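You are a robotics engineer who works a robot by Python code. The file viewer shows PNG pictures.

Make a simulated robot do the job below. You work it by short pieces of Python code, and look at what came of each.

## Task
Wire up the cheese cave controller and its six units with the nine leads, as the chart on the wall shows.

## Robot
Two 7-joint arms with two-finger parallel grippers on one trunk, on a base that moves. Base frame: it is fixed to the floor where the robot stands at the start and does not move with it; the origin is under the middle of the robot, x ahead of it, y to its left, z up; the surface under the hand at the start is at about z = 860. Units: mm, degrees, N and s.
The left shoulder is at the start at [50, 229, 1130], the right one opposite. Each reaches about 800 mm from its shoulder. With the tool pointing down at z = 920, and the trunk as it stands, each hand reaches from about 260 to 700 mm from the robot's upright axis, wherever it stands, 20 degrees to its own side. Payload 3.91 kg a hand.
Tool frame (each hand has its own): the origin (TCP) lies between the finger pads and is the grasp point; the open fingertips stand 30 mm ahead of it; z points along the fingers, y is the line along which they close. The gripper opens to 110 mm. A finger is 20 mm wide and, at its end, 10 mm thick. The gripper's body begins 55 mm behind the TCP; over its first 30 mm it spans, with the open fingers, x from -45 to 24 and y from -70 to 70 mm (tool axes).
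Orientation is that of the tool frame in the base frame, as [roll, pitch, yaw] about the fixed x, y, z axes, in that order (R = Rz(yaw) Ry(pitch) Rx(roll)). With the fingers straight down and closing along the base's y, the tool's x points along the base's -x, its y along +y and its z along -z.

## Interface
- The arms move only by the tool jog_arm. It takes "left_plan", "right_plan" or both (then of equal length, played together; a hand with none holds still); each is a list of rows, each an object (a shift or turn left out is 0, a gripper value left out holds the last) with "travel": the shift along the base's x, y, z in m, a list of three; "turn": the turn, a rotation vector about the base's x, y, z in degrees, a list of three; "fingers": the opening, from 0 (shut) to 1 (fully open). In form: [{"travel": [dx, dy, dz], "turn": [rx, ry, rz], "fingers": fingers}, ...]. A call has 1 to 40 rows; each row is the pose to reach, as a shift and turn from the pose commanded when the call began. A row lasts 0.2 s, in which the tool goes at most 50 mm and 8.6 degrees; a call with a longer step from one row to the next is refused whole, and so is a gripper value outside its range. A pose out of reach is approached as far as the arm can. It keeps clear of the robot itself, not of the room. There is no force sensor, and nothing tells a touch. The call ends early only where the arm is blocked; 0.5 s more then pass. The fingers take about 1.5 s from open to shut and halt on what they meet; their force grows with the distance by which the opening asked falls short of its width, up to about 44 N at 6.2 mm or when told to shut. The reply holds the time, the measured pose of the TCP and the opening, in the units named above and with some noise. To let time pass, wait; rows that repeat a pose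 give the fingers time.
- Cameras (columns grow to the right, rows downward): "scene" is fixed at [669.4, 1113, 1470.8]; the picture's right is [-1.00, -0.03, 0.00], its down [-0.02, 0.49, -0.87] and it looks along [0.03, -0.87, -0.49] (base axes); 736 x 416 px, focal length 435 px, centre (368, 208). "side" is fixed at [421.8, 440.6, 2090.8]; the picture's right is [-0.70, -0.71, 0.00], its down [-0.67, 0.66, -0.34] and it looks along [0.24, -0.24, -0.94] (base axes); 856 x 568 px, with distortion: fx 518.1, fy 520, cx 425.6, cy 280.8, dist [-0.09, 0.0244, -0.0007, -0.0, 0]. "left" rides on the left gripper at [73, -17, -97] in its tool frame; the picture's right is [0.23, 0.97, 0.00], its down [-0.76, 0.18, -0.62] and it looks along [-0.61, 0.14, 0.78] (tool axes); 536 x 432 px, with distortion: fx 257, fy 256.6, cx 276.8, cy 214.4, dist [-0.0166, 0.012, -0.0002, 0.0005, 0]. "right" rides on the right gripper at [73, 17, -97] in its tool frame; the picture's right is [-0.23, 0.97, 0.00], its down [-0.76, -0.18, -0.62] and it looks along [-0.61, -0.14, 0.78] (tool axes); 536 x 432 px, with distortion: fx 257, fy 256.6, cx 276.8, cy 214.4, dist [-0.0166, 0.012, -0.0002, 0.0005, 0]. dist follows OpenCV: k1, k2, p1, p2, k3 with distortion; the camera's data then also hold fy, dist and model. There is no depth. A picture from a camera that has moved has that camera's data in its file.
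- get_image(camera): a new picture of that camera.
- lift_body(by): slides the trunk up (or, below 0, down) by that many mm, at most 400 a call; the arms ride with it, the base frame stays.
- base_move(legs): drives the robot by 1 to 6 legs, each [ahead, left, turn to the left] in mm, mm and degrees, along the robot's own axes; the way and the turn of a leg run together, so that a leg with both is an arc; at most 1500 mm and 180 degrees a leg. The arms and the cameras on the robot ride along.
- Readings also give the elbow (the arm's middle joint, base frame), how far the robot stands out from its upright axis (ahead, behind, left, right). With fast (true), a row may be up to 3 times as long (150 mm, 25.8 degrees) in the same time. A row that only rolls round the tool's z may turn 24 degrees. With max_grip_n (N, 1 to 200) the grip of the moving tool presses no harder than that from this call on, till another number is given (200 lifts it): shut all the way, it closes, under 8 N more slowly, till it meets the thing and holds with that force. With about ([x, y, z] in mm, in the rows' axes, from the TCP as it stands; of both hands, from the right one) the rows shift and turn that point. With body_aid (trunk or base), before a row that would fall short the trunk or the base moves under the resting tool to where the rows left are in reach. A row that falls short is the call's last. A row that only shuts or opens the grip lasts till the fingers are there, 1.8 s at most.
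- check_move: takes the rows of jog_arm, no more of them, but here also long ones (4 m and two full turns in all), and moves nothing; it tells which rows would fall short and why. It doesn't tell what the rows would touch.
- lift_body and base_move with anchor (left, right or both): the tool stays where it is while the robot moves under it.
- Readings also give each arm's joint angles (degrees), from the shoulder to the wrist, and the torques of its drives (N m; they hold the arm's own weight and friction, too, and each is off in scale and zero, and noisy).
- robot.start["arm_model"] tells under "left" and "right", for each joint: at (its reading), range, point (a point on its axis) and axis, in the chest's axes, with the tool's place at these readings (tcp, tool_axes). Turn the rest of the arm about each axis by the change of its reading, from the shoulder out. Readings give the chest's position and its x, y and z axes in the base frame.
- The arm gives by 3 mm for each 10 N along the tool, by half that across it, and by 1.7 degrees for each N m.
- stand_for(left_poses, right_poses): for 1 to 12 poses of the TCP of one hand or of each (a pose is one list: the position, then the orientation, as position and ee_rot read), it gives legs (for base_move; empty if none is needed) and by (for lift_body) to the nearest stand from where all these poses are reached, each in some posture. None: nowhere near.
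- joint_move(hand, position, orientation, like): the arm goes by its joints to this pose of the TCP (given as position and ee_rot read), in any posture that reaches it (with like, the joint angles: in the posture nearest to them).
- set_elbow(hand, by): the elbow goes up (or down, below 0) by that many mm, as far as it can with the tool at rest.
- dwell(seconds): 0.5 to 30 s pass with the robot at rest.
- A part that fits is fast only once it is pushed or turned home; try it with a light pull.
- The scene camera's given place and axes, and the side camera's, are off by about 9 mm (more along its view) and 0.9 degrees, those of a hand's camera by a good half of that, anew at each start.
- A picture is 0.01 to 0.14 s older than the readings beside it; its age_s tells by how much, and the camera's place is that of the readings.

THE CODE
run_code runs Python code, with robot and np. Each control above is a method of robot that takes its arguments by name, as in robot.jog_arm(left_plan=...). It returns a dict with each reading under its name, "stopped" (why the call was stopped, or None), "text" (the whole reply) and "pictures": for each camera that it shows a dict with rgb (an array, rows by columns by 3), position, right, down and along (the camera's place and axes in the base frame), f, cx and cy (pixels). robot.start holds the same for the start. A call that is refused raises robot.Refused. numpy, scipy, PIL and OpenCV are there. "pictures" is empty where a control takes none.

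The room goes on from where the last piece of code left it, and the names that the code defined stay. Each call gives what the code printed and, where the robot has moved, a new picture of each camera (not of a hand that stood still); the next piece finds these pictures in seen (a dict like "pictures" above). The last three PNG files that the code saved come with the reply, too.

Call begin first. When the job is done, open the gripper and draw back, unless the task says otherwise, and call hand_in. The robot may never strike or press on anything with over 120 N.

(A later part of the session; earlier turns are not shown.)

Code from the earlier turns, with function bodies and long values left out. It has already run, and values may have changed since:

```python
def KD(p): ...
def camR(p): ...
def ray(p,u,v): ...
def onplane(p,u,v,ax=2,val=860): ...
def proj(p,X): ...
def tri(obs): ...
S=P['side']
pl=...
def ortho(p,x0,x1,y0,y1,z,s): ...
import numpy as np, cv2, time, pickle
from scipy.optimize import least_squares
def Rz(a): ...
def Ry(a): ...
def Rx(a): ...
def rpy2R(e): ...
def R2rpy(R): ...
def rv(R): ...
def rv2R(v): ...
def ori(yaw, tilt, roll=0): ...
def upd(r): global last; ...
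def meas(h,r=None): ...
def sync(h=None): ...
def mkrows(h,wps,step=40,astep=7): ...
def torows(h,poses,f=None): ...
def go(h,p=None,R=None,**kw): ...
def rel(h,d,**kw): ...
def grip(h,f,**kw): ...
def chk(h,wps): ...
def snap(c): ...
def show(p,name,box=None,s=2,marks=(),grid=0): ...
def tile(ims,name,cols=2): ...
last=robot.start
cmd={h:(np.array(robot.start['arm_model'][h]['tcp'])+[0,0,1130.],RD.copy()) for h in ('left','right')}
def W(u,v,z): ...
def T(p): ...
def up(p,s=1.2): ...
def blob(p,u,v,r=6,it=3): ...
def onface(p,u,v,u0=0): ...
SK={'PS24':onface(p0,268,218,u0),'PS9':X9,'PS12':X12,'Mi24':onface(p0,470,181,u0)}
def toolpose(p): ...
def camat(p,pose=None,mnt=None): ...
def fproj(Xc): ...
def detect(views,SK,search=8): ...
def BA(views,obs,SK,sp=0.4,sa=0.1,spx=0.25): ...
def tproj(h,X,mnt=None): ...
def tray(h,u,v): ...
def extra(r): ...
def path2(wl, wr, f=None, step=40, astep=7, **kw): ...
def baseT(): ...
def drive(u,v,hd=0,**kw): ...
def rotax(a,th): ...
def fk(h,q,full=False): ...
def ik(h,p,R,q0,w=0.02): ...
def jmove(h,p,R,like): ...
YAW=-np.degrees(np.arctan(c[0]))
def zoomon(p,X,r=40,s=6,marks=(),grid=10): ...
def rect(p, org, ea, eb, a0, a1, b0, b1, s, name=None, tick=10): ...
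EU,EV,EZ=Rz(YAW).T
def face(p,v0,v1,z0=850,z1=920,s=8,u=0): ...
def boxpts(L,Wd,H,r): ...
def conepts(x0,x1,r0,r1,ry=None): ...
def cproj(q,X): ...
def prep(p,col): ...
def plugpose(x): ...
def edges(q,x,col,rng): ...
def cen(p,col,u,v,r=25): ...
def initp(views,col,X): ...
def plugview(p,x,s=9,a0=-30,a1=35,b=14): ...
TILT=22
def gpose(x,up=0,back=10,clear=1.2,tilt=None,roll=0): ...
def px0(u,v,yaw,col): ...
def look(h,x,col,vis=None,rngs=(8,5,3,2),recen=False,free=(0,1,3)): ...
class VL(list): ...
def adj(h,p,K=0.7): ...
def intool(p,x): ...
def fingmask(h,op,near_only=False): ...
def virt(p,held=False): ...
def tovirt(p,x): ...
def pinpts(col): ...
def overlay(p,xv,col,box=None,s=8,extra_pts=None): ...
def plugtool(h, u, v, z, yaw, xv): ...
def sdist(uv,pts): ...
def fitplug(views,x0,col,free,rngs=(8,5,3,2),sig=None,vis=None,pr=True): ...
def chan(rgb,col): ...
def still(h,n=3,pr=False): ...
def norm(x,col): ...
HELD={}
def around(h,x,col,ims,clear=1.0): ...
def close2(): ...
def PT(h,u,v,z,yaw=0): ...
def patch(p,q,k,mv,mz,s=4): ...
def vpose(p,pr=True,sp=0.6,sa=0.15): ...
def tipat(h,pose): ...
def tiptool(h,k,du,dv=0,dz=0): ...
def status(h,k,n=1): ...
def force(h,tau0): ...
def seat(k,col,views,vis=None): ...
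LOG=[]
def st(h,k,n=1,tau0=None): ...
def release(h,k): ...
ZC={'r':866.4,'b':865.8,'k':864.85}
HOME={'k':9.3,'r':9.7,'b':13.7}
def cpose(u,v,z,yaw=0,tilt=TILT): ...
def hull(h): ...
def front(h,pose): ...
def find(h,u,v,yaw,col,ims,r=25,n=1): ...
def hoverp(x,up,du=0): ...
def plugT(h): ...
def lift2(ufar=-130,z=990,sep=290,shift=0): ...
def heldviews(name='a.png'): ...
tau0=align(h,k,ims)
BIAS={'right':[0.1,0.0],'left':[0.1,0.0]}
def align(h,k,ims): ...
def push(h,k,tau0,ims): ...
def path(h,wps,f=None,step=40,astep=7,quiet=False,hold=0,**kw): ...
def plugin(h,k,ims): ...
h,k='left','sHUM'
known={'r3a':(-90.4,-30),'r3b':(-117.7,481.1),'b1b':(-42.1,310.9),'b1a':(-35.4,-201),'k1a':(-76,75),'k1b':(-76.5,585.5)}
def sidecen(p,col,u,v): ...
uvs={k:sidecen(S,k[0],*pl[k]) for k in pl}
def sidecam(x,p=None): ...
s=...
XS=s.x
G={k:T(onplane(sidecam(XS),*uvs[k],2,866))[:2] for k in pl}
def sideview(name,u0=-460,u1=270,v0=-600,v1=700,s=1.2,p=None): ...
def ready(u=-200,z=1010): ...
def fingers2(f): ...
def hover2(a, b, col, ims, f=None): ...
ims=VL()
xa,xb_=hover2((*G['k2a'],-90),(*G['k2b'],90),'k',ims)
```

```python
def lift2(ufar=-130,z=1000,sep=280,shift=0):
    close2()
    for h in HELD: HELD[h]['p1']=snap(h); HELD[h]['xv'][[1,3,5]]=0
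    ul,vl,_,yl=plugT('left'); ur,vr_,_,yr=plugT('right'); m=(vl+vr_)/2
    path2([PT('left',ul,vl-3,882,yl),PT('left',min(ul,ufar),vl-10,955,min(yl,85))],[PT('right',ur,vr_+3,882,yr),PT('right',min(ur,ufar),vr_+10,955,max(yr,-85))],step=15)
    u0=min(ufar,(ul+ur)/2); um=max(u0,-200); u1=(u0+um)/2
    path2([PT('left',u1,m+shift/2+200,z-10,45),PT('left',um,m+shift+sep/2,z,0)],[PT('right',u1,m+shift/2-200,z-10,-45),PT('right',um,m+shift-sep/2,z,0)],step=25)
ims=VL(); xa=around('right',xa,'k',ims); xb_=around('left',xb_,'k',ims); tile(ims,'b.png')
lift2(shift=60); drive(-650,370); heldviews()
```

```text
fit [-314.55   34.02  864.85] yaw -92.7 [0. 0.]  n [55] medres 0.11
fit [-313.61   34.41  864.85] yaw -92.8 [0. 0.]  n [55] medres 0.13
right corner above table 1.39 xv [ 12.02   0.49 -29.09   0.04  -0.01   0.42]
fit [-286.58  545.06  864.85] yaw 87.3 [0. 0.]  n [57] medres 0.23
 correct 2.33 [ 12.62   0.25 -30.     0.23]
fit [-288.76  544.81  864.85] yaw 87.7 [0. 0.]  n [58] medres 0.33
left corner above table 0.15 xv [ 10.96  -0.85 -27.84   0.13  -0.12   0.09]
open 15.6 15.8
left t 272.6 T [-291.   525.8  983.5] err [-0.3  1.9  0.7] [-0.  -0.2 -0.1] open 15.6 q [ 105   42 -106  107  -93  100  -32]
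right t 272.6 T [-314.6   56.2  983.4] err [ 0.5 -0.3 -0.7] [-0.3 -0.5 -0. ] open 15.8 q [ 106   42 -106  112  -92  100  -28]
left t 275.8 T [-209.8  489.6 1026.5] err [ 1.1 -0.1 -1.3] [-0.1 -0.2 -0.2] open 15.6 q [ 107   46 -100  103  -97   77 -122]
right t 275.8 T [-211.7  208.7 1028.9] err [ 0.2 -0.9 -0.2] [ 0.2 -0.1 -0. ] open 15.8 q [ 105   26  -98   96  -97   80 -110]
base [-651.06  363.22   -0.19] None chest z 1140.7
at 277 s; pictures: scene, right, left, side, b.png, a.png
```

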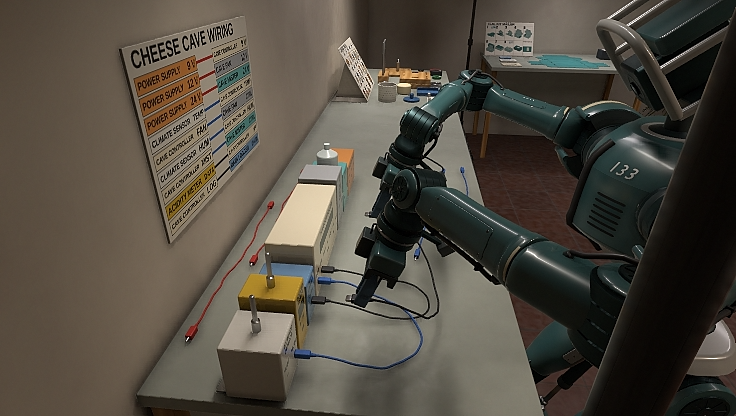

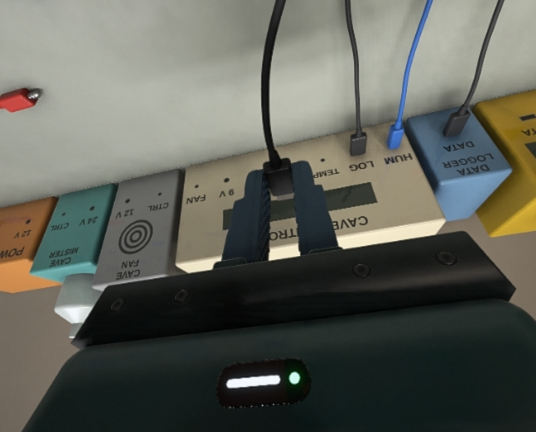

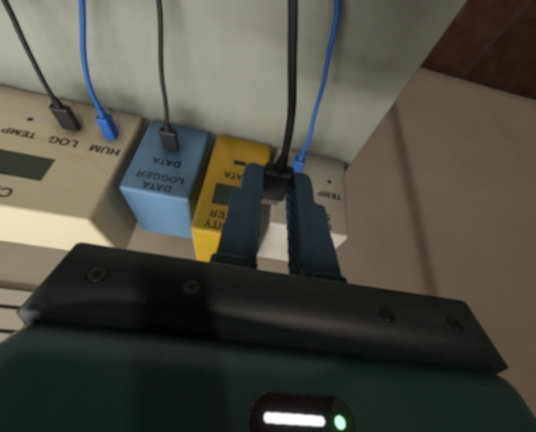

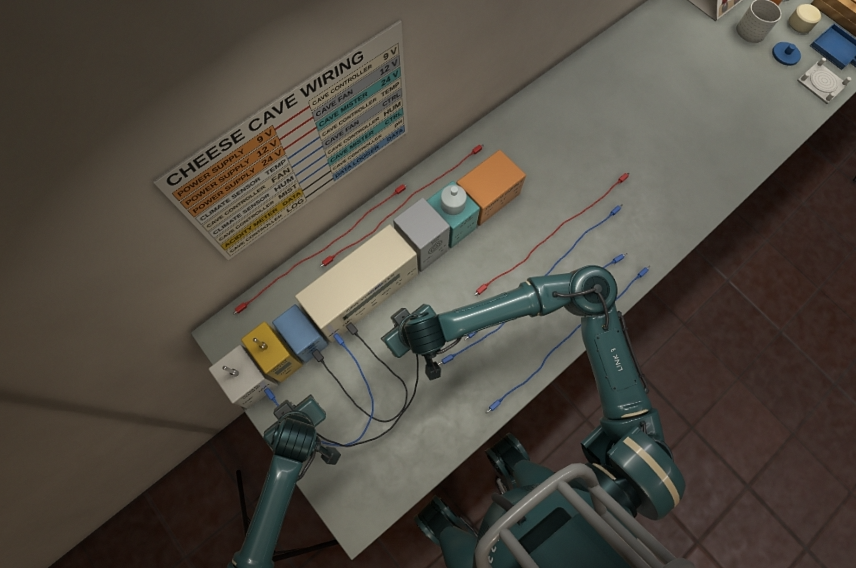

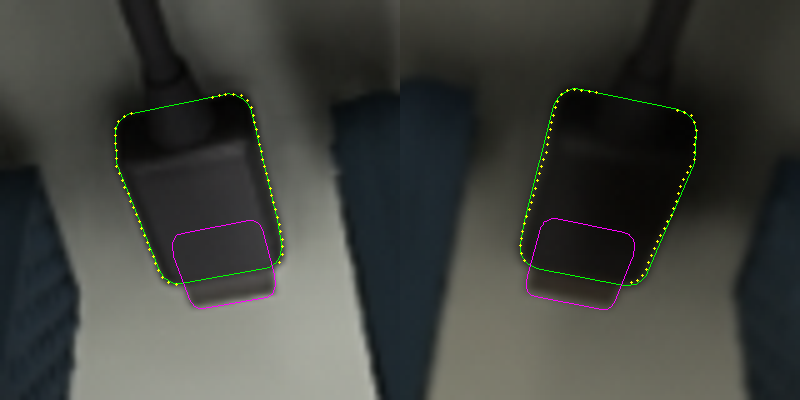

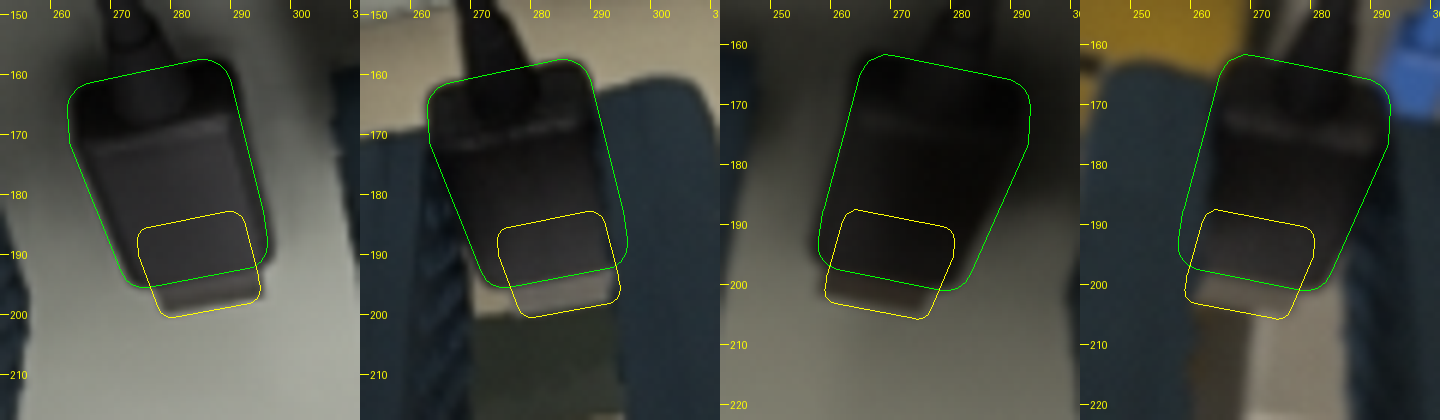

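```python
def connect(kr,kl,ims,vwait=None):
    vl=T(SK[kl])[1]; vr_=T(SK[kr])[1]; vw=vwait or max(vl,vr_+200)
    path2([PT('left',-75,vw,985,0),PT('left',-70,vw,945,0)],[tiptool('right',kr,-35,0,75),tiptool('right',kr,-25,0,20)],step=20)
    if not plugin('right',kr,ims): return False
    go('right',W(-130,min(vr_,vl-260),1010),ori(YAW,TILT),quiet=True)
    path('left',[tiptool('left',kl,-35,0,45),tiptool('left',kl,-25,0,15)],step=20)
    return plugin('left',kl,ims)
ims=[]; print(connect('cpH','Acid',ims)); tile(ims,'a.png',6)
```

```text
left t 279.9 T [-82.2 539.7 973.6] err [-1.3 -1.1  0.8] [-0.1 -0.1 -0. ] open 15.6 q [ 100   38 -102   93 -101   71 -122]
right t 279.9 T [-59.5 288.6 948.9] err [ 0.7  2.2 -0.4] [ 0.2 -0.1  0.1] open 15.8 q [  96   21 -101   80 -103   71 -117]
  right cpH cmd [-14.    0.1  -0. ] tip [-12.82   1.08  -0.68] ang [ 0.2 -0.3 -0. ]  F 
  right cpH cmd [-3.   0.1 -0. ] tip [-2.81  0.44  0.47] ang [ 0.3 -0.2  0. ]  F 
  right cpH cmd [ 2.   0.1 -0. ] tip [ 1.79  0.24 -0.14] ang [-0.3  0.3 -0.1]  F [ 3.  0. -0.]
  right cpH cmd [ 5.   0.1 -0.3] tip [ 2.83  0.13 -0.1 ] ang [-0.3  0.5  0. ]  F [ 5. -0. -1.]
  right cpH cmd [ 8.   0.1 -0.3] tip [ 4.23  0.34 -0.1 ] ang [-0.2  0.7  0.1]  F [ 8. -0. -1.]
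  right cpH cmd [11.   0.1 -0.3] tip [ 7.2   0.37 -0.11] ang [-0.2  0.8  0.1]  F [ 9. -0. -1.]
  right cpH cmd [14.   0.1 -0.3] tip [ 9.47  0.4  -0.16] ang [-0.3  0.9  0.2]  F [11.  0. -1.]
  right cpH cmd [17.   0.1 -0.3] tip [ 9.58  0.41 -0.22] ang [-0.4  1.2  0.1]  F [16.  1. -2.]
  right cpH cmd [ 7.6  0.4 -0.2] tip [ 9.58  0.4  -0.08] ang [-0.2 -0.1  0.1]  F [-2. -0.  0.]
  right cpH cmd [ 9.8  0.4 -0.2] tip [ 9.56  0.39 -0.13] ang [-0.3  0.3  0.1]  F [ 3.  1. -1.]
SEATED right cpH [ 9.56  0.39 -0.13]
right opening 25.4 None
left t 297.0 T [-58.5 539.  944.5] err [ 0.3 -2.   1.1] open 15.6 q [  96   35 -102   87 -103   68 -125]
  left Acid cmd [-14.    0.1  -0. ] tip [-12.73  -1.2    2.39] ang [-0.  -0.3 -0.2]  F 
  left Acid cmd [-3.   0.1 -0. ] tip [-2.48  0.39  0.53] ang [-0.2  0.3 -0.2]  F 
  left Acid cmd [-3.   0.1 -0. ] tip [-2.97  0.15  0.86] ang [-0.   0.1  0.4]  F 
  left Acid cmd [-3.   0.1 -0. ] tip [-3.13 -0.28  0.07] ang [-0.  -0.1  0. ]  F 
  left Acid cmd [ 2.   0.1 -0. ] tip [1.36 0.34 0.27] ang [-0.   0.   0.1]  F [ 2.  0. -1.]
  left Acid cmd [ 5.   0.1 -0.3] tip [3.16 0.37 0.14] ang [-0.   0.2  0.1]  F [ 6. -0. -3.]
  left Acid cmd [ 8.   0.1 -0.3] tip [4.18 0.26 0.25] ang [-0.   0.4  0. ]  F [ 9. -0. -3.]
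  left Acid cmd [11.   0.1 -0.3] tip [7.92 0.02 0.35] ang [-0.   0.4  0. ]  F [ 8.  0. -3.]
  left Acid cmd [14.   0.1 -0.3] tip [8.6  0.01 0.43] ang [-0.   0.8  0.1]  F [14. -0. -3.]
  left Acid cmd [17.   0.1 -0.3] tip [8.91 0.36 0.08] ang [0.2 1.  0.1]  F [18. -2. -3.]
  left Acid cmd [6.9 0.4 0.1] tip [8.7  0.05 0.44] ang [-0.2 -0.4 -0.1]  F [-2.  2. -2.]
  left Acid cmd [9.1 0.4 0.1] tip [ 8.55 -0.31  0.66] ang [-0.2 -0.   0.1]  F [ 2.  2. -1.]
SEATED left Acid [ 8.55 -0.31  0.66]
left opening 25.7 None
True
at 314 s; pictures: scene, right, left, side
```

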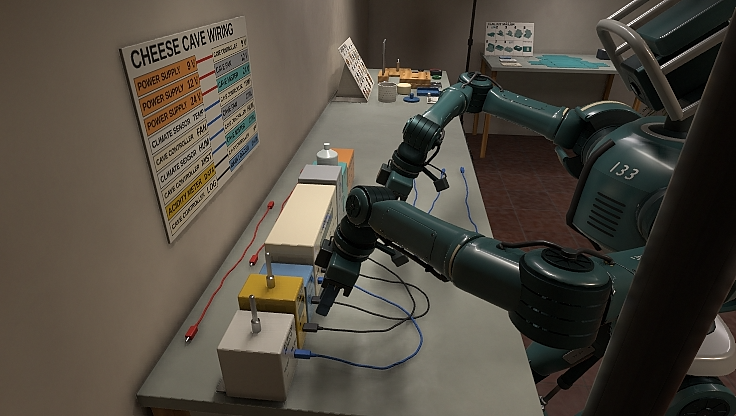

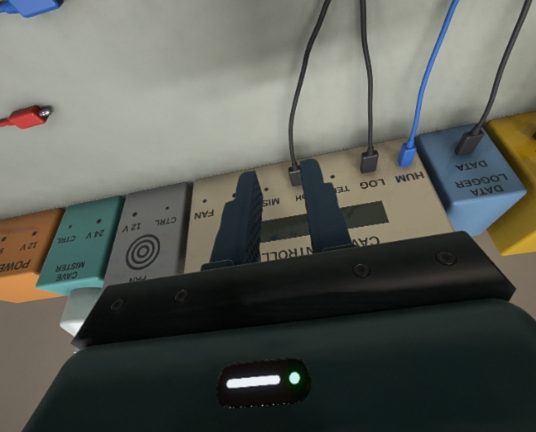

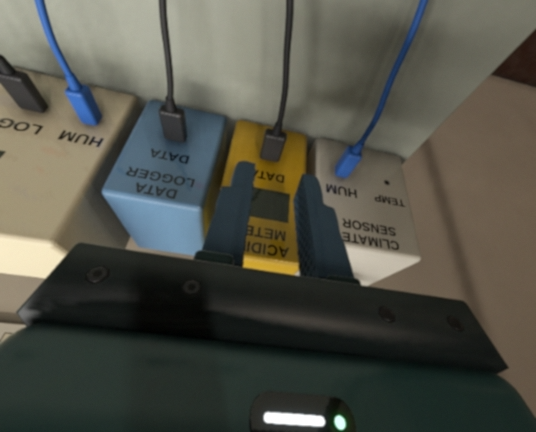

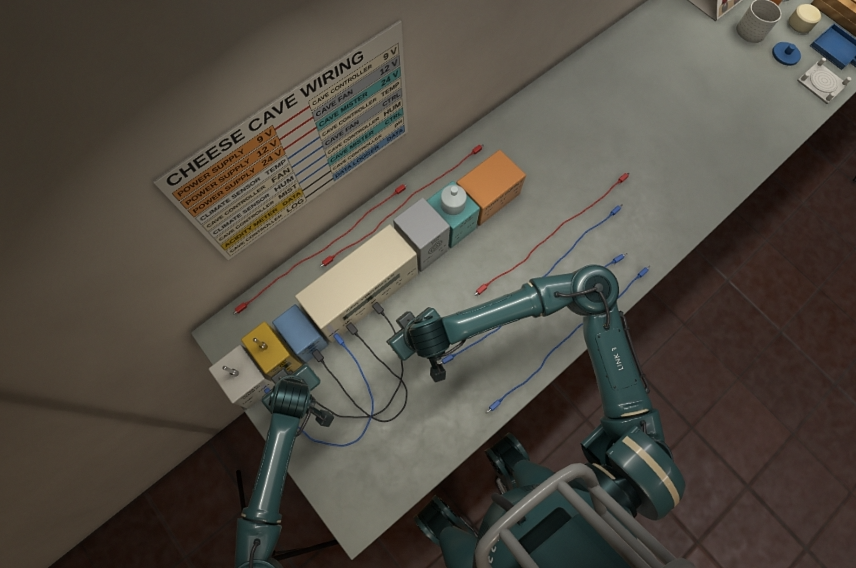

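```python
ready(); drive(-720,-15)
ims=VL(); xa,xb_=hover2((*G['b3a'],-98),(*G['b3b'],82),'b',ims); tile(ims,'a.png')
```

```text
left t 315.6 T [-200.6  579.9 1008.9] err [-0.5  1.4 -1.1] [ 0.1 -0.3 -0.1] open 25.7 q [ 107   57 -101  122 -101   79 -113]
right t 315.6 T [-200.4  149.8 1009.9] err [-0.3  1.2 -0.1] [-0.3  0.2  0.3] open 25.4 q [ 106   57 -100  122 -100   80 -114]
base [-723.2   -12.38   -0.29] None chest z 1140.6
left t 324.4 T [-212.3  221.   944.5] err [-0.6 -0.2  0.7] [-0. -0.  0.] open 27.9 q [  98   36 -105   92  -99   96  -43]
right t 324.4 T [-296.1 -258.3  944.5] err [ 0.1 -1.2  0.7] [0.1 0.3 0.1] open 27.7 q [ 102   43 -108  108  -92   99  -19]
fit [-299.07 -270.18  866.2 ] yaw -99.6 [0. 0.]  n [55] medres 0.25
fit [-209.74  234.81  866.2 ] yaw 80.0 [0. 0.]  n [56] medres 0.08
at 325 s; pictures: scene, right, left, side, a.png
```

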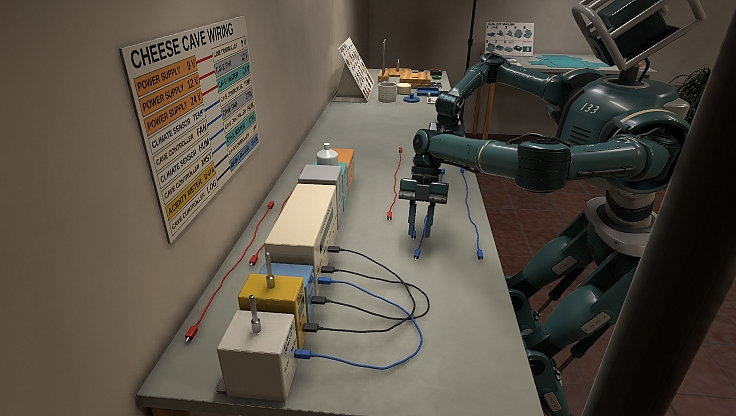

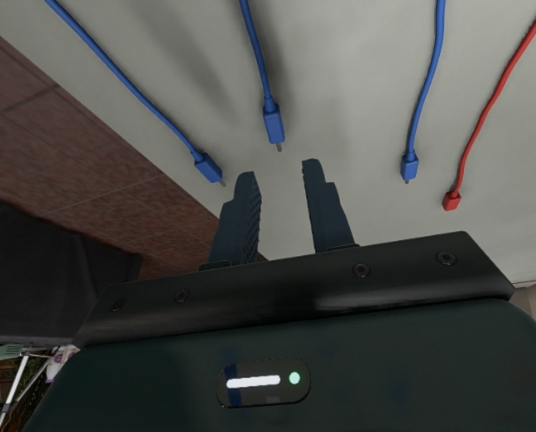

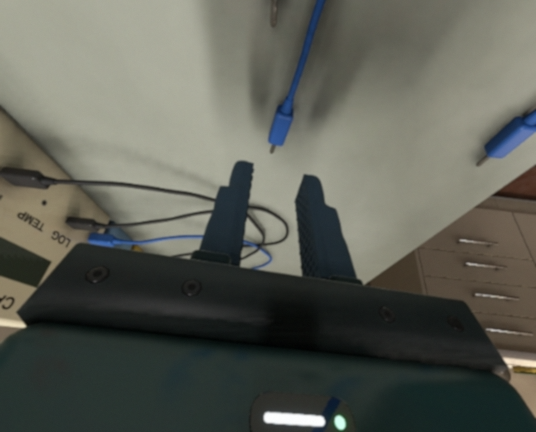

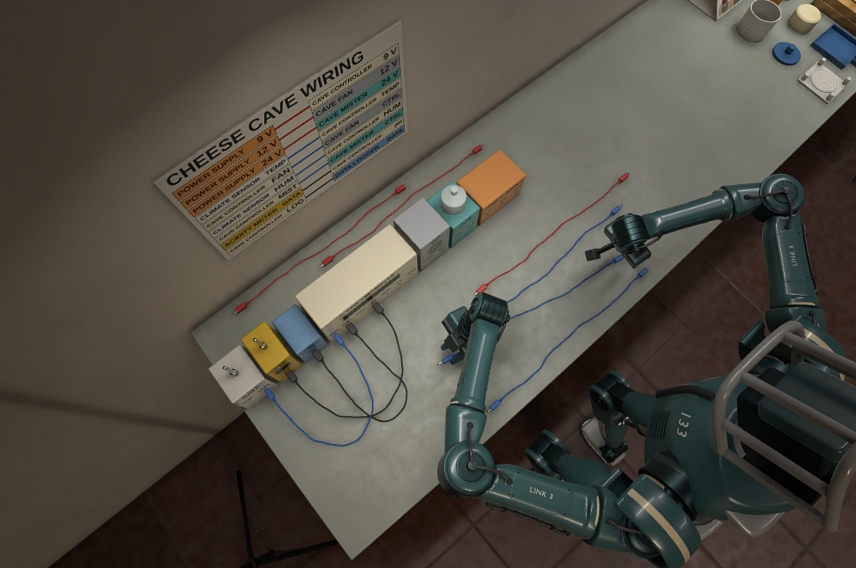

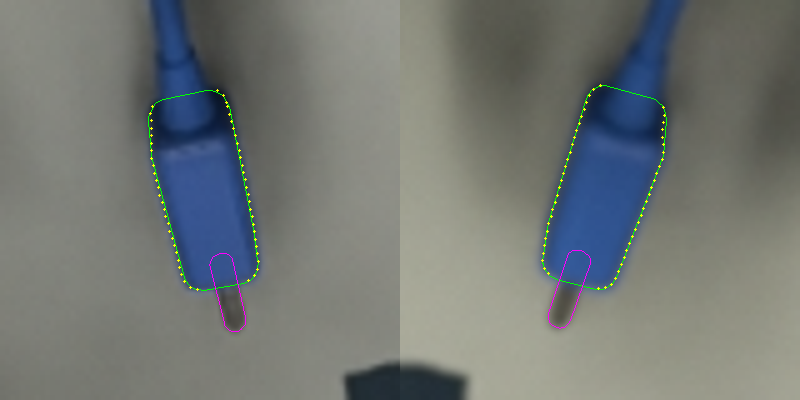

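```python
ims=VL(); xa=around('right',xa,'b',ims); xb_=around('left',xb_,'b',ims); tile(ims,'b.png')
lift2(shift=80,sep=320,z=1010); drive(-720,390); drive(-650,390); heldviews(); print(last['left_elbow'])
```

```text
fit [-298.53 -269.15  866.2 ] yaw -99.9 [0. 0.]  n [58] medres 0.14
 correct 2.87 [ 13.69  -0.38 -29.21   0.31]
fit [-298.72 -271.43  866.2 ] yaw -99.9 [0. 0.]  n [59] medres 0.16
right corner above table 1.25 xv [ 11.72  -0.23 -27.71  -0.14   0.55   0.09]
fit [-209.39  233.52  866.2 ] yaw 80.5 [0. 0.]  n [61] medres 0.24
fit [-210.51  233.99  866.2 ] yaw 80.8 [0. 0.]  n [60] medres 0.33
left corner above table 0.89 xv [ 11.81   0.34 -27.29   0.33   0.25  -0.19]
open 10.6 11.0
left t 338.5 T [-211.5  211.2  982.3] err [ 0.5 -1.2  0. ] [ 0.2  0.  -0. ] open 10.6 q [ 102   34 -104   92  -95   99  -44]
right t 338.5 T [-299.5 -250.   982. ] err [-0.  -0.2 -0.7] [0.2 0.4 0.1] open 11.0 q [ 107   43 -107  112  -91  100  -29]
left t 342.2 T [-211.5  221.6 1037.2] err [ 0.4  0.3 -0.1] [-0.2  0.   0. ] open 10.6 q [ 107   53  -98  107  -96   79 -125]
right t 342.2 T [-212.1  -97.2 1037.4] err [-0.3  1.6 -0.3] [0.  0.2 0. ] open 11.0 q [ 107   28  -98  100  -96   81 -108]
base [-716.96  390.86   -0.09] None chest z 1140.5
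base [-651.32  391.38   -0.09] None chest z 1141.7
[411.2, 879.3, 1197.0]
at 347 s; pictures: scene, right, left, side, b.png, a.png
```

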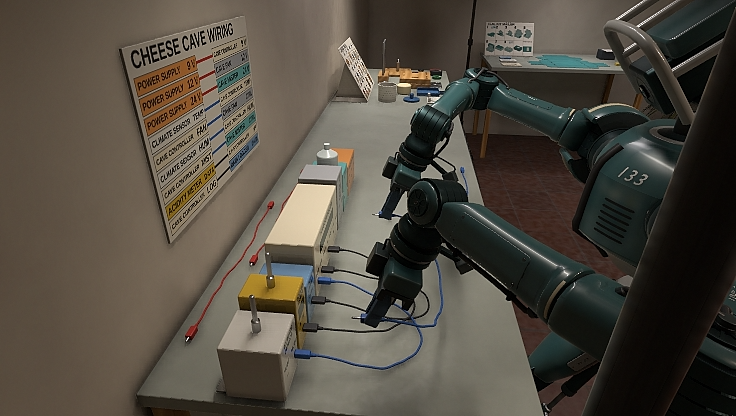

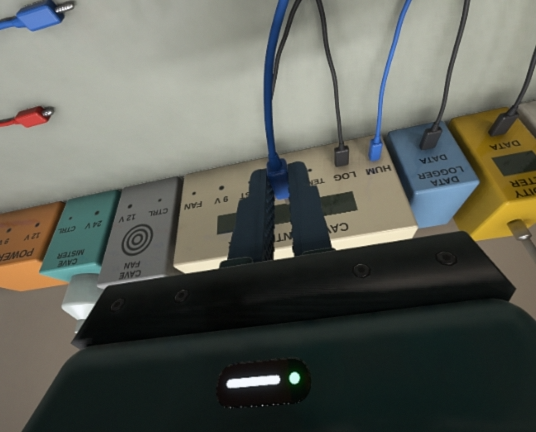

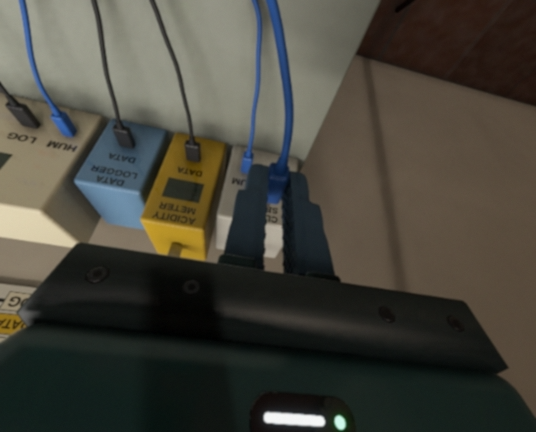

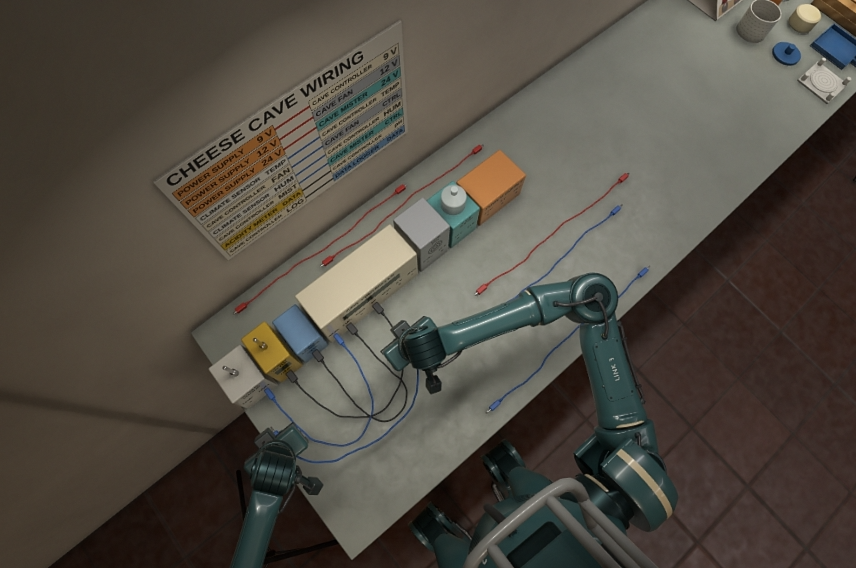

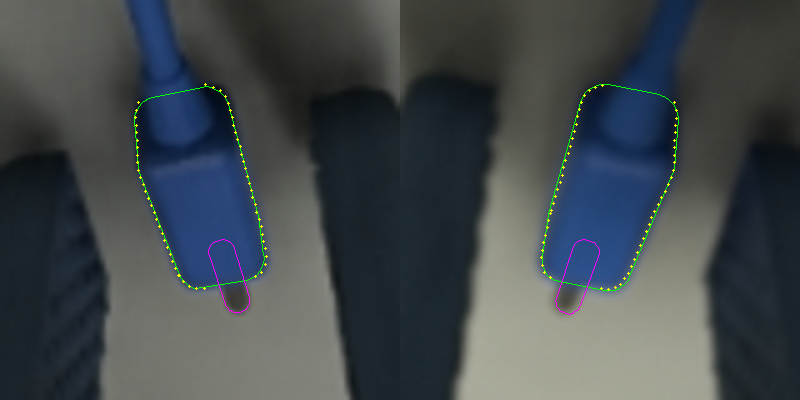

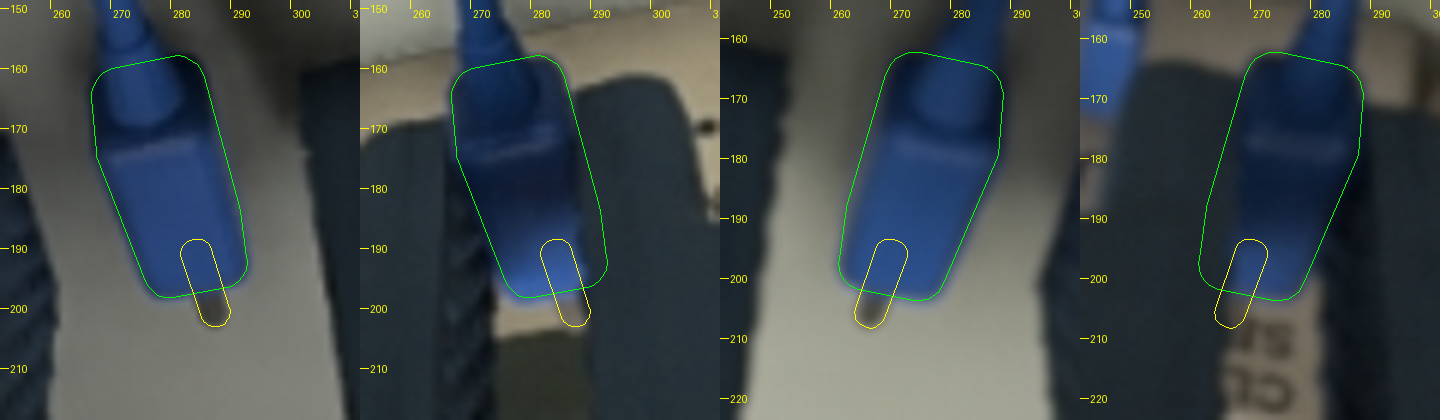

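```python
ims=[]; print(connect('cTEMP','sTEMP',ims,vwait=640)); tile(ims,'b.png',6)
```

```text
left t 349.3 T [-82.1 639.3 971.2] err [-0.3 -0.7 -1.1] [-0.2  0.   0. ] open 10.6 q [  98   48 -100   93 -101   70 -132]
right t 349.3 T [-65.2 324.3 947.1] err [-0.8 -1.3 -0.9] [-0.1  0.3 -0. ] open 11.0 q [  96   18 -102   79 -103   71 -115]
  right cTEMP cmd [-14.    0.1  -0. ] tip [-14.69   0.14  -0.94] ang [-0.1  0.1 -0.1]  F 
  right cTEMP cmd [-3.   0.1 -0. ] tip [-2.77  0.18 -0.01] ang [-0.   0.1 -0.1]  F 
  right cTEMP cmd [ 2.   0.1 -0. ] tip [ 2.33  0.56 -0.7 ] ang [ 0.  -0.1 -0. ]  F [ 0. -0.  2.]
  right cTEMP cmd [ 5.   0.1 -0.3] tip [ 4.14  0.52 -0.72] ang [0. 0. 0.]  F [ 3. -0.  1.]
  right cTEMP cmd [ 8.   0.1 -0.3] tip [ 7.38  0.52 -0.73] ang [0.1 0.  0.1]  F [ 4. -1.  1.]
  right cTEMP cmd [11.   0.1 -0.3] tip [ 8.55  0.51 -0.76] ang [0.  0.3 0.1]  F [ 7. -1.  0.]
  right cTEMP cmd [14.   0.1 -0.3] tip [ 9.64  0.53 -0.74] ang [-0.   0.5  0.1]  F [10.  0. -0.]
  right cTEMP cmd [17.   0.1 -0.3] tip [13.37  0.52 -0.74] ang [-0.   0.4 -0. ]  F [9. 0. 0.]
  right cTEMP cmd [20.   0.1 -0.3] tip [14.15  0.51 -0.76] ang [-0.1  0.6  0. ]  F [14.  0. -0.]
  right cTEMP cmd [23.   0.1 -0.3] tip [14.17  0.52 -0.81] ang [-0.2  1.  -0. ]  F [21.  1. -1.]
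  right cTEMP cmd [12.2  0.5 -0.8] tip [14.09  0.5  -0.61] ang [ 0.1 -0.4  0.1]  F [-2. -1.  1.]
  right cTEMP cmd [14.4  0.5 -0.8] tip [14.12  0.5  -0.67] ang [-0. -0.  0.]  F [3. 0. 0.]
SEATED right cTEMP [14.12  0.5  -0.67]
right opening 20.7 None
left t 368.9 T [-65.4 647.2 942.3] err [-1.  -0.8 -0.4] open 10.6 q [  95   47 -101   88 -102   66 -134]
  left sTEMP cmd [-14.    0.1  -0. ] tip [-13.33   0.91   0.45] ang [-0.3 -0.2  0.1]  F 
  left sTEMP cmd [-3.   0.1 -0. ] tip [-3.4   0.09  0.77] ang [ 0.2 -0.2  0.1]  F 
  left sTEMP cmd [-3.   0.1 -0. ] tip [-3.15 -0.25  0.41] ang [0.2 0.3 0.1]  F 
  left sTEMP cmd [ 2.   0.1 -0. ] tip [ 2.22 -0.07  0.71] ang [0.1 0.1 0.1]  F [ 2.  0. -2.]
  left sTEMP cmd [ 5.   0.1 -0.3] tip [3.02 0.32 0.79] ang [-0.   0.2 -0. ]  F [ 4.  1. -3.]
  left sTEMP cmd [ 8.   0.1 -0.3] tip [6.   0.22 0.85] ang [-0.   0.2 -0. ]  F [ 4.  1. -2.]
  left sTEMP cmd [11.   0.1 -0.3] tip [ 7.7  -0.08  0.53] ang [0.  0.4 0. ]  F [ 7.  1. -2.]
  left sTEMP cmd [14.   0.1 -0.3] tip [9.58 0.46 0.86] ang [0.  0.3 0.2]  F [ 8. -0. -3.]
  left sTEMP cmd [17.   0.1 -0.3] tip [12.59 -0.    0.62] ang [0.1 0.6 0.2]  F [10. -1. -3.]
  left sTEMP cmd [20.   0.1 -0.3] tip [12.26  0.31  0.79] ang [0.1 0.8 0.1]  F [16. -0. -5.]
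  left sTEMP cmd [10.3  0.3  0.8] tip [12.67 -0.05  0.58] ang [-0.  -0.3  0.1]  F [-4.  0.  0.]
  left sTEMP cmd [12.5  0.3  0.8] tip [12.69 -0.11  0.53] ang [-0.   0.1  0.2]  F [1. 0. 0.]
SEATED left sTEMP [12.69 -0.11  0.53]
left opening 20.6 None
True
at 387 s; pictures: scene, right, left, side
```

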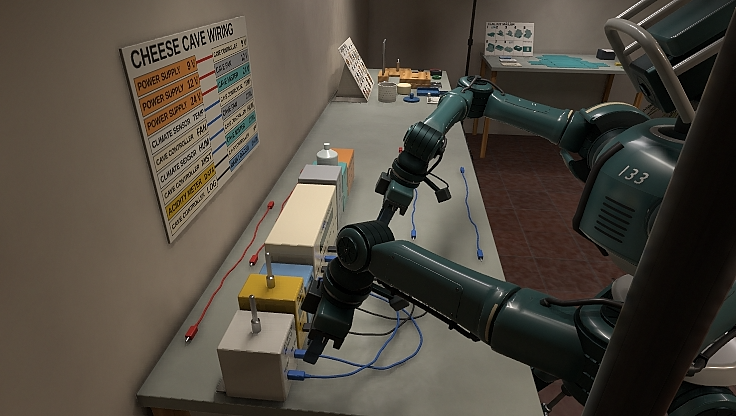

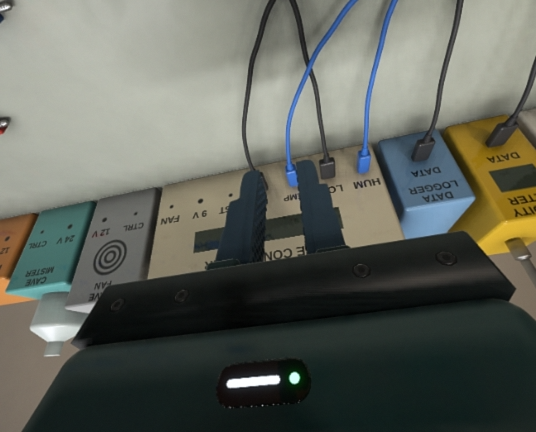

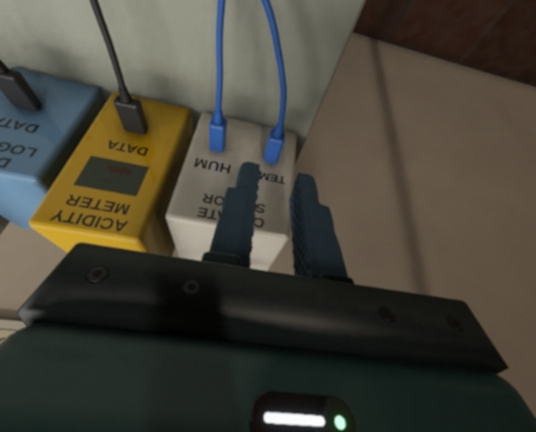

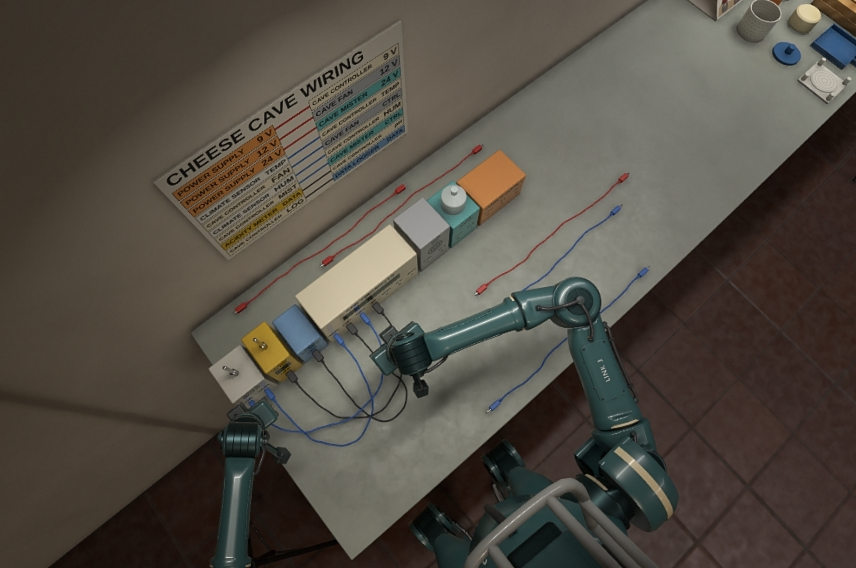

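```python
ready(); drive(-690,-110)
ims=VL(); xa,xb_=hover2((*G['b2a'],-90),(*G['b2b'],90),'b',ims)
xa=around('right',xa,'b',ims); xb_=around('left',xb_,'b',ims); tile(ims,'b.png',4)
```

```text
left t 388.0 T [-201.5  606.  1008.6] err [-1.5 -0.2 -1.4] [-0.1 -0.3 -0. ] open 20.6 q [ 106   57  -99  122 -101   79 -114]
right t 388.0 T [-200.7  175.  1010.6] err [-0.8 -1.2  0.6] [ 0.1 -0.   0.2] open 20.7 q [ 107   56 -100  121 -100   79 -114]
base [-690.5  -121.58   -0.19] None chest z 1139.2
left t 397.4 T [-201.4  132.8  943.4] err [-0.4  0.9 -0.4] [ 0.   0.  -0.3] open 27.7 q [  97   39 -103   95  -98   99  -35]
right t 397.4 T [-199.3 -353.9  942.9] err [ 0.3 -0.5 -0.9] [0.  0.2 0.1] open 27.5 q [  97   37 -104   94  -97   98  -34]
fit [-199.76 -366.45  866.2 ] yaw -89.4 [0. 0.]  n [55] medres 0.21
fit [-200.96  146.47  866.2 ] yaw 90.0 [0. 0.]  n [56] medres 0.09
fit [-199.33 -365.75  866.2 ] yaw -89.6 [0. 0.]  n [57] medres 0.14
 correct 1.85 [ 12.45  -1.13 -28.17   0.17]
fit [-199.04 -366.46  866.2 ] yaw -89.7 [0. 0.]  n [59] medres 0.12
right corner above table 1.37 xv [ 10.71  -0.15 -27.7    0.06  -0.17   0.09]
fit [-200.62  146.31  866.2 ] yaw 90.3 [0. 0.]  n [59] medres 0.17
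fit [-200.48  146.8   866.2 ] yaw 90.4 [0. 0.]  n [60] medres 0.24
left corner above table 0.55 xv [ 12.02   0.05 -26.91   0.14  -0.03  -0.01]
at 408 s; pictures: scene, right, left, side, b.png
```

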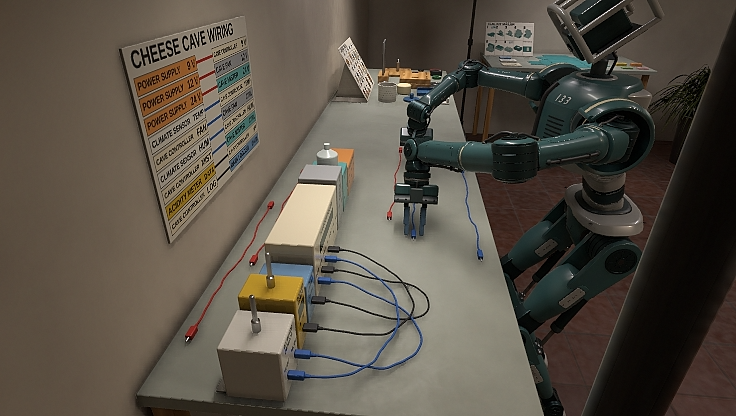

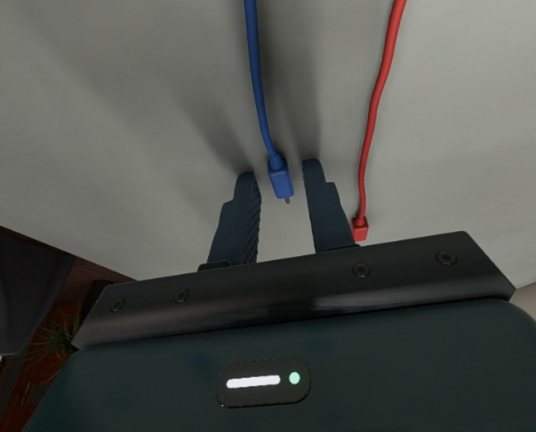

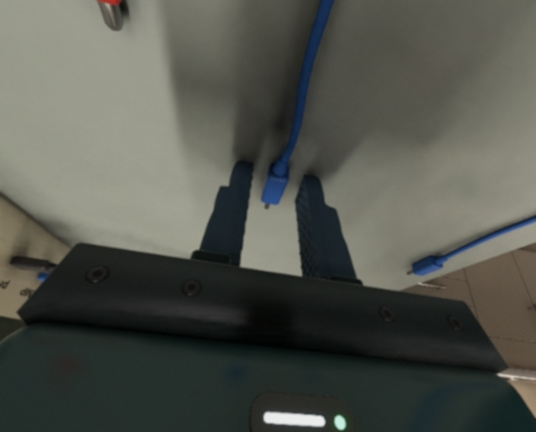

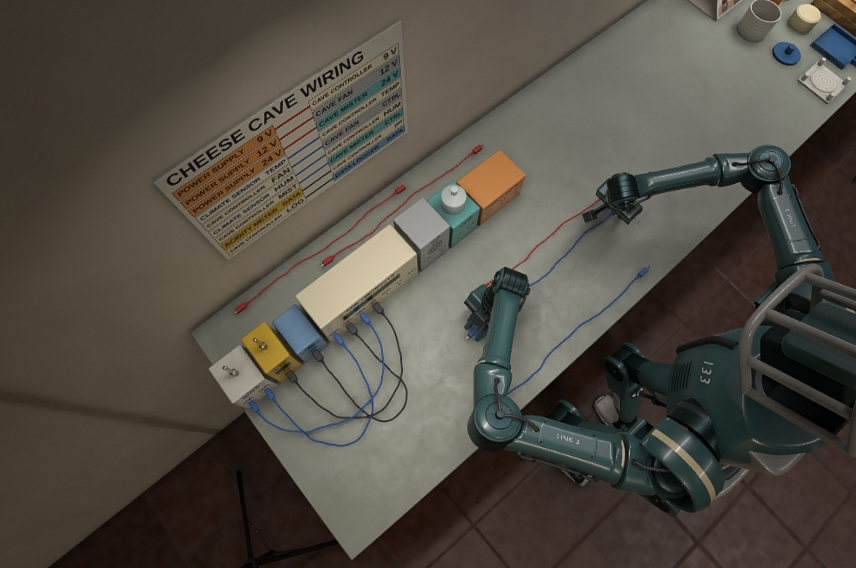

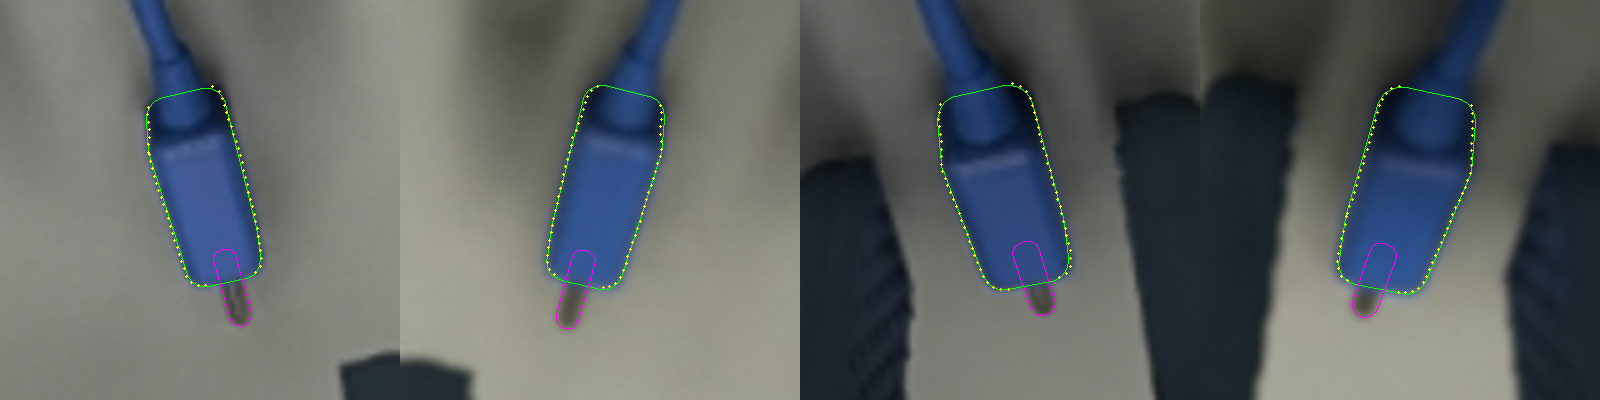

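```python
lift2(shift=40,sep=240,z=1015); drive(-690,170); drive(-650,170); heldviews()
ims=[]; print(connect('FaC','cFAN',ims)); tile(ims,'b.png',6)
```

```text
open 10.6 10.6
left t 410.8 T [-201.3  123.9  981. ] err [ 0.1 -1.  -0.9] [ 0.1 -0.1  0.2] open 10.6 q [ 102   39 -102   96  -95  102  -39]
right t 410.8 T [-199.9 -344.6  982.1] err [-0.   1.2 -0.6] [ 0.  -0.2  0.2] open 10.6 q [ 103   36 -102   96  -94  102  -39]
left t 414.0 T [-212.1   50.3 1040.8] err [-0.4  0.1 -1.1] [-0.2 -0.2  0.1] open 10.6 q [ 108   46  -95  113  -96   83 -112]
right t 414.0 T [-209.5 -189.4 1042.9] err [0.9 0.4 0.2] [ 0.4 -0.2  0.6] open 10.6 q [ 106   29  -93  106  -96   85 -103]
base [-691.43  175.95   -0.29] None chest z 1131.6
base [-653.18  171.25    0.11] None chest z 1130.3
left t 421.1 T [-81.9 319.1 971.7] err [ 0.2  0.8 -0.2] [-0.1 -0.1 -0. ] open 10.6 q [  98   35  -98   92 -102   74 -120]
right t 421.1 T [-63.9 116.9 948. ] err [-0.9 -1.2 -0. ] [ 0.1 -0.1  0. ] open 10.6 q [  95   17  -99   78 -104   74 -116]
  right FaC cmd [-14.    0.1  -0. ] tip [-13.85  -1.31   0.62] ang [ 0.1 -0.2  0.1]  F 
  right FaC cmd [-3.   0.1 -0. ] tip [-3.04  0.05 -0.07] ang [ 0.1 -0.2  0.1]  F 
  right FaC cmd [ 2.   0.1 -0. ] tip [1.73 0.42 0.02] ang [0.1 0.  0.1]  F [1. 0. 1.]
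  right FaC cmd [ 5.   0.1 -0.3] tip [ 3.93  0.3  -0.52] ang [0.  0.4 0. ]  F [3. 1. 1.]
  right FaC cmd [ 8.   0.1 -0.3] tip [ 7.47  0.27 -0.58] ang [ 0.   0.3 -0. ]  F [3. 0. 0.]
  right FaC cmd [11.   0.1 -0.3] tip [ 8.34  0.28 -0.59] ang [-0.   0.5  0. ]  F [ 6.  1. -0.]
  right FaC cmd [14.   0.1 -0.3] tip [ 9.85  0.29 -0.61] ang [-0.1  0.8 -0.1]  F [10.  2. -1.]
  right FaC cmd [17.   0.1 -0.3] tip [13.95  0.25 -0.59] ang [-0.1  0.6 -0.1]  F [ 8.  2. -0.]
  right FaC cmd [20.   0.1 -0.3] tip [14.    0.27 -0.64] ang [-0.2  0.9 -0. ]  F [14.  2. -1.]
  right FaC cmd [23.   0.1 -0.3] tip [14.02  0.29 -0.72] ang [-0.2  1.4 -0. ]  F [20.  2. -2.]
  right FaC cmd [12.   0.3 -0.7] tip [14.02  0.26 -0.56] ang [ 0. -0. -0.]  F [-2.  2.  1.]
  right FaC cmd [14.2  0.3 -0.7] tip [14.04  0.27 -0.58] ang [-0.1  0.1 -0.1]  F [-0.  2. -0.]
SEATED right FaC [14.04  0.27 -0.58]
right opening 20.5 None
left t 443.1 T [-65.8 169.9 941.6] err [-1.2  1.2 -0.5] open 10.6 q [  93    9  -98   72 -105   74 -113]
  left cFAN cmd [-14.    0.1  -0. ] tip [-14.51  -0.57  -0.4 ] ang [-0.2 -0.1 -0.2]  F 
  left cFAN cmd [-3.   0.1 -0. ] tip [-3.2  -0.21  0.26] ang [ 0.3 -0.1  0.3]  F 
  left cFAN cmd [ 2.   0.1 -0. ] tip [ 2.47 -0.14  0.02] ang [-0.2 -0.1 -0.2]  F [-0. -0.  0.]
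  left cFAN cmd [ 5.   0.1 -0.3] tip [ 4.61  0.06 -0.39] ang [-0.2  0.  -0.1]  F [ 3. -0.  0.]
  left cFAN cmd [ 8.   0.1 -0.3] tip [ 7.31  0.01 -0.38] ang [-0.1  0.1 -0.1]  F [ 3. -0.  0.]
  left cFAN cmd [11.   0.1 -0.3] tip [ 8.72  0.03 -0.36] ang [-0.1  0.3 -0.1]  F [ 5. -1.  0.]
  left cFAN cmd [14.   0.1 -0.3] tip [10.25  0.04 -0.39] ang [-0.   0.7 -0.1]  F [10. -1.  0.]
  left cFAN cmd [17.   0.1 -0.3] tip [13.56  0.02 -0.42] ang [-0.   0.6 -0.2]  F [ 8. -1.  0.]
  left cFAN cmd [20.   0.1 -0.3] tip [14.63  0.02 -0.47] ang [ 0.   0.9 -0.1]  F [13. -2.  0.]
  left cFAN cmd [23.   0.1 -0.3] tip [14.65  0.02 -0.48] ang [ 0.1  1.1 -0.1]  F [20. -3.  0.]
  left cFAN cmd [12.6  0.  -0.5] tip [14.65  0.01 -0.36] ang [-0.1 -0.2 -0.2]  F [-2.  1.  1.]
  left cFAN cmd [14.8  0.  -0.5] tip [14.67  0.01 -0.4 ] ang [-0.   0.2 -0.2]  F [ 3. -0. -0.]
SEATED left cFAN [14.67  0.01 -0.4 ]
left opening 20.7 None
True
at 461 s; pictures: scene, right, left, side, a.png
```

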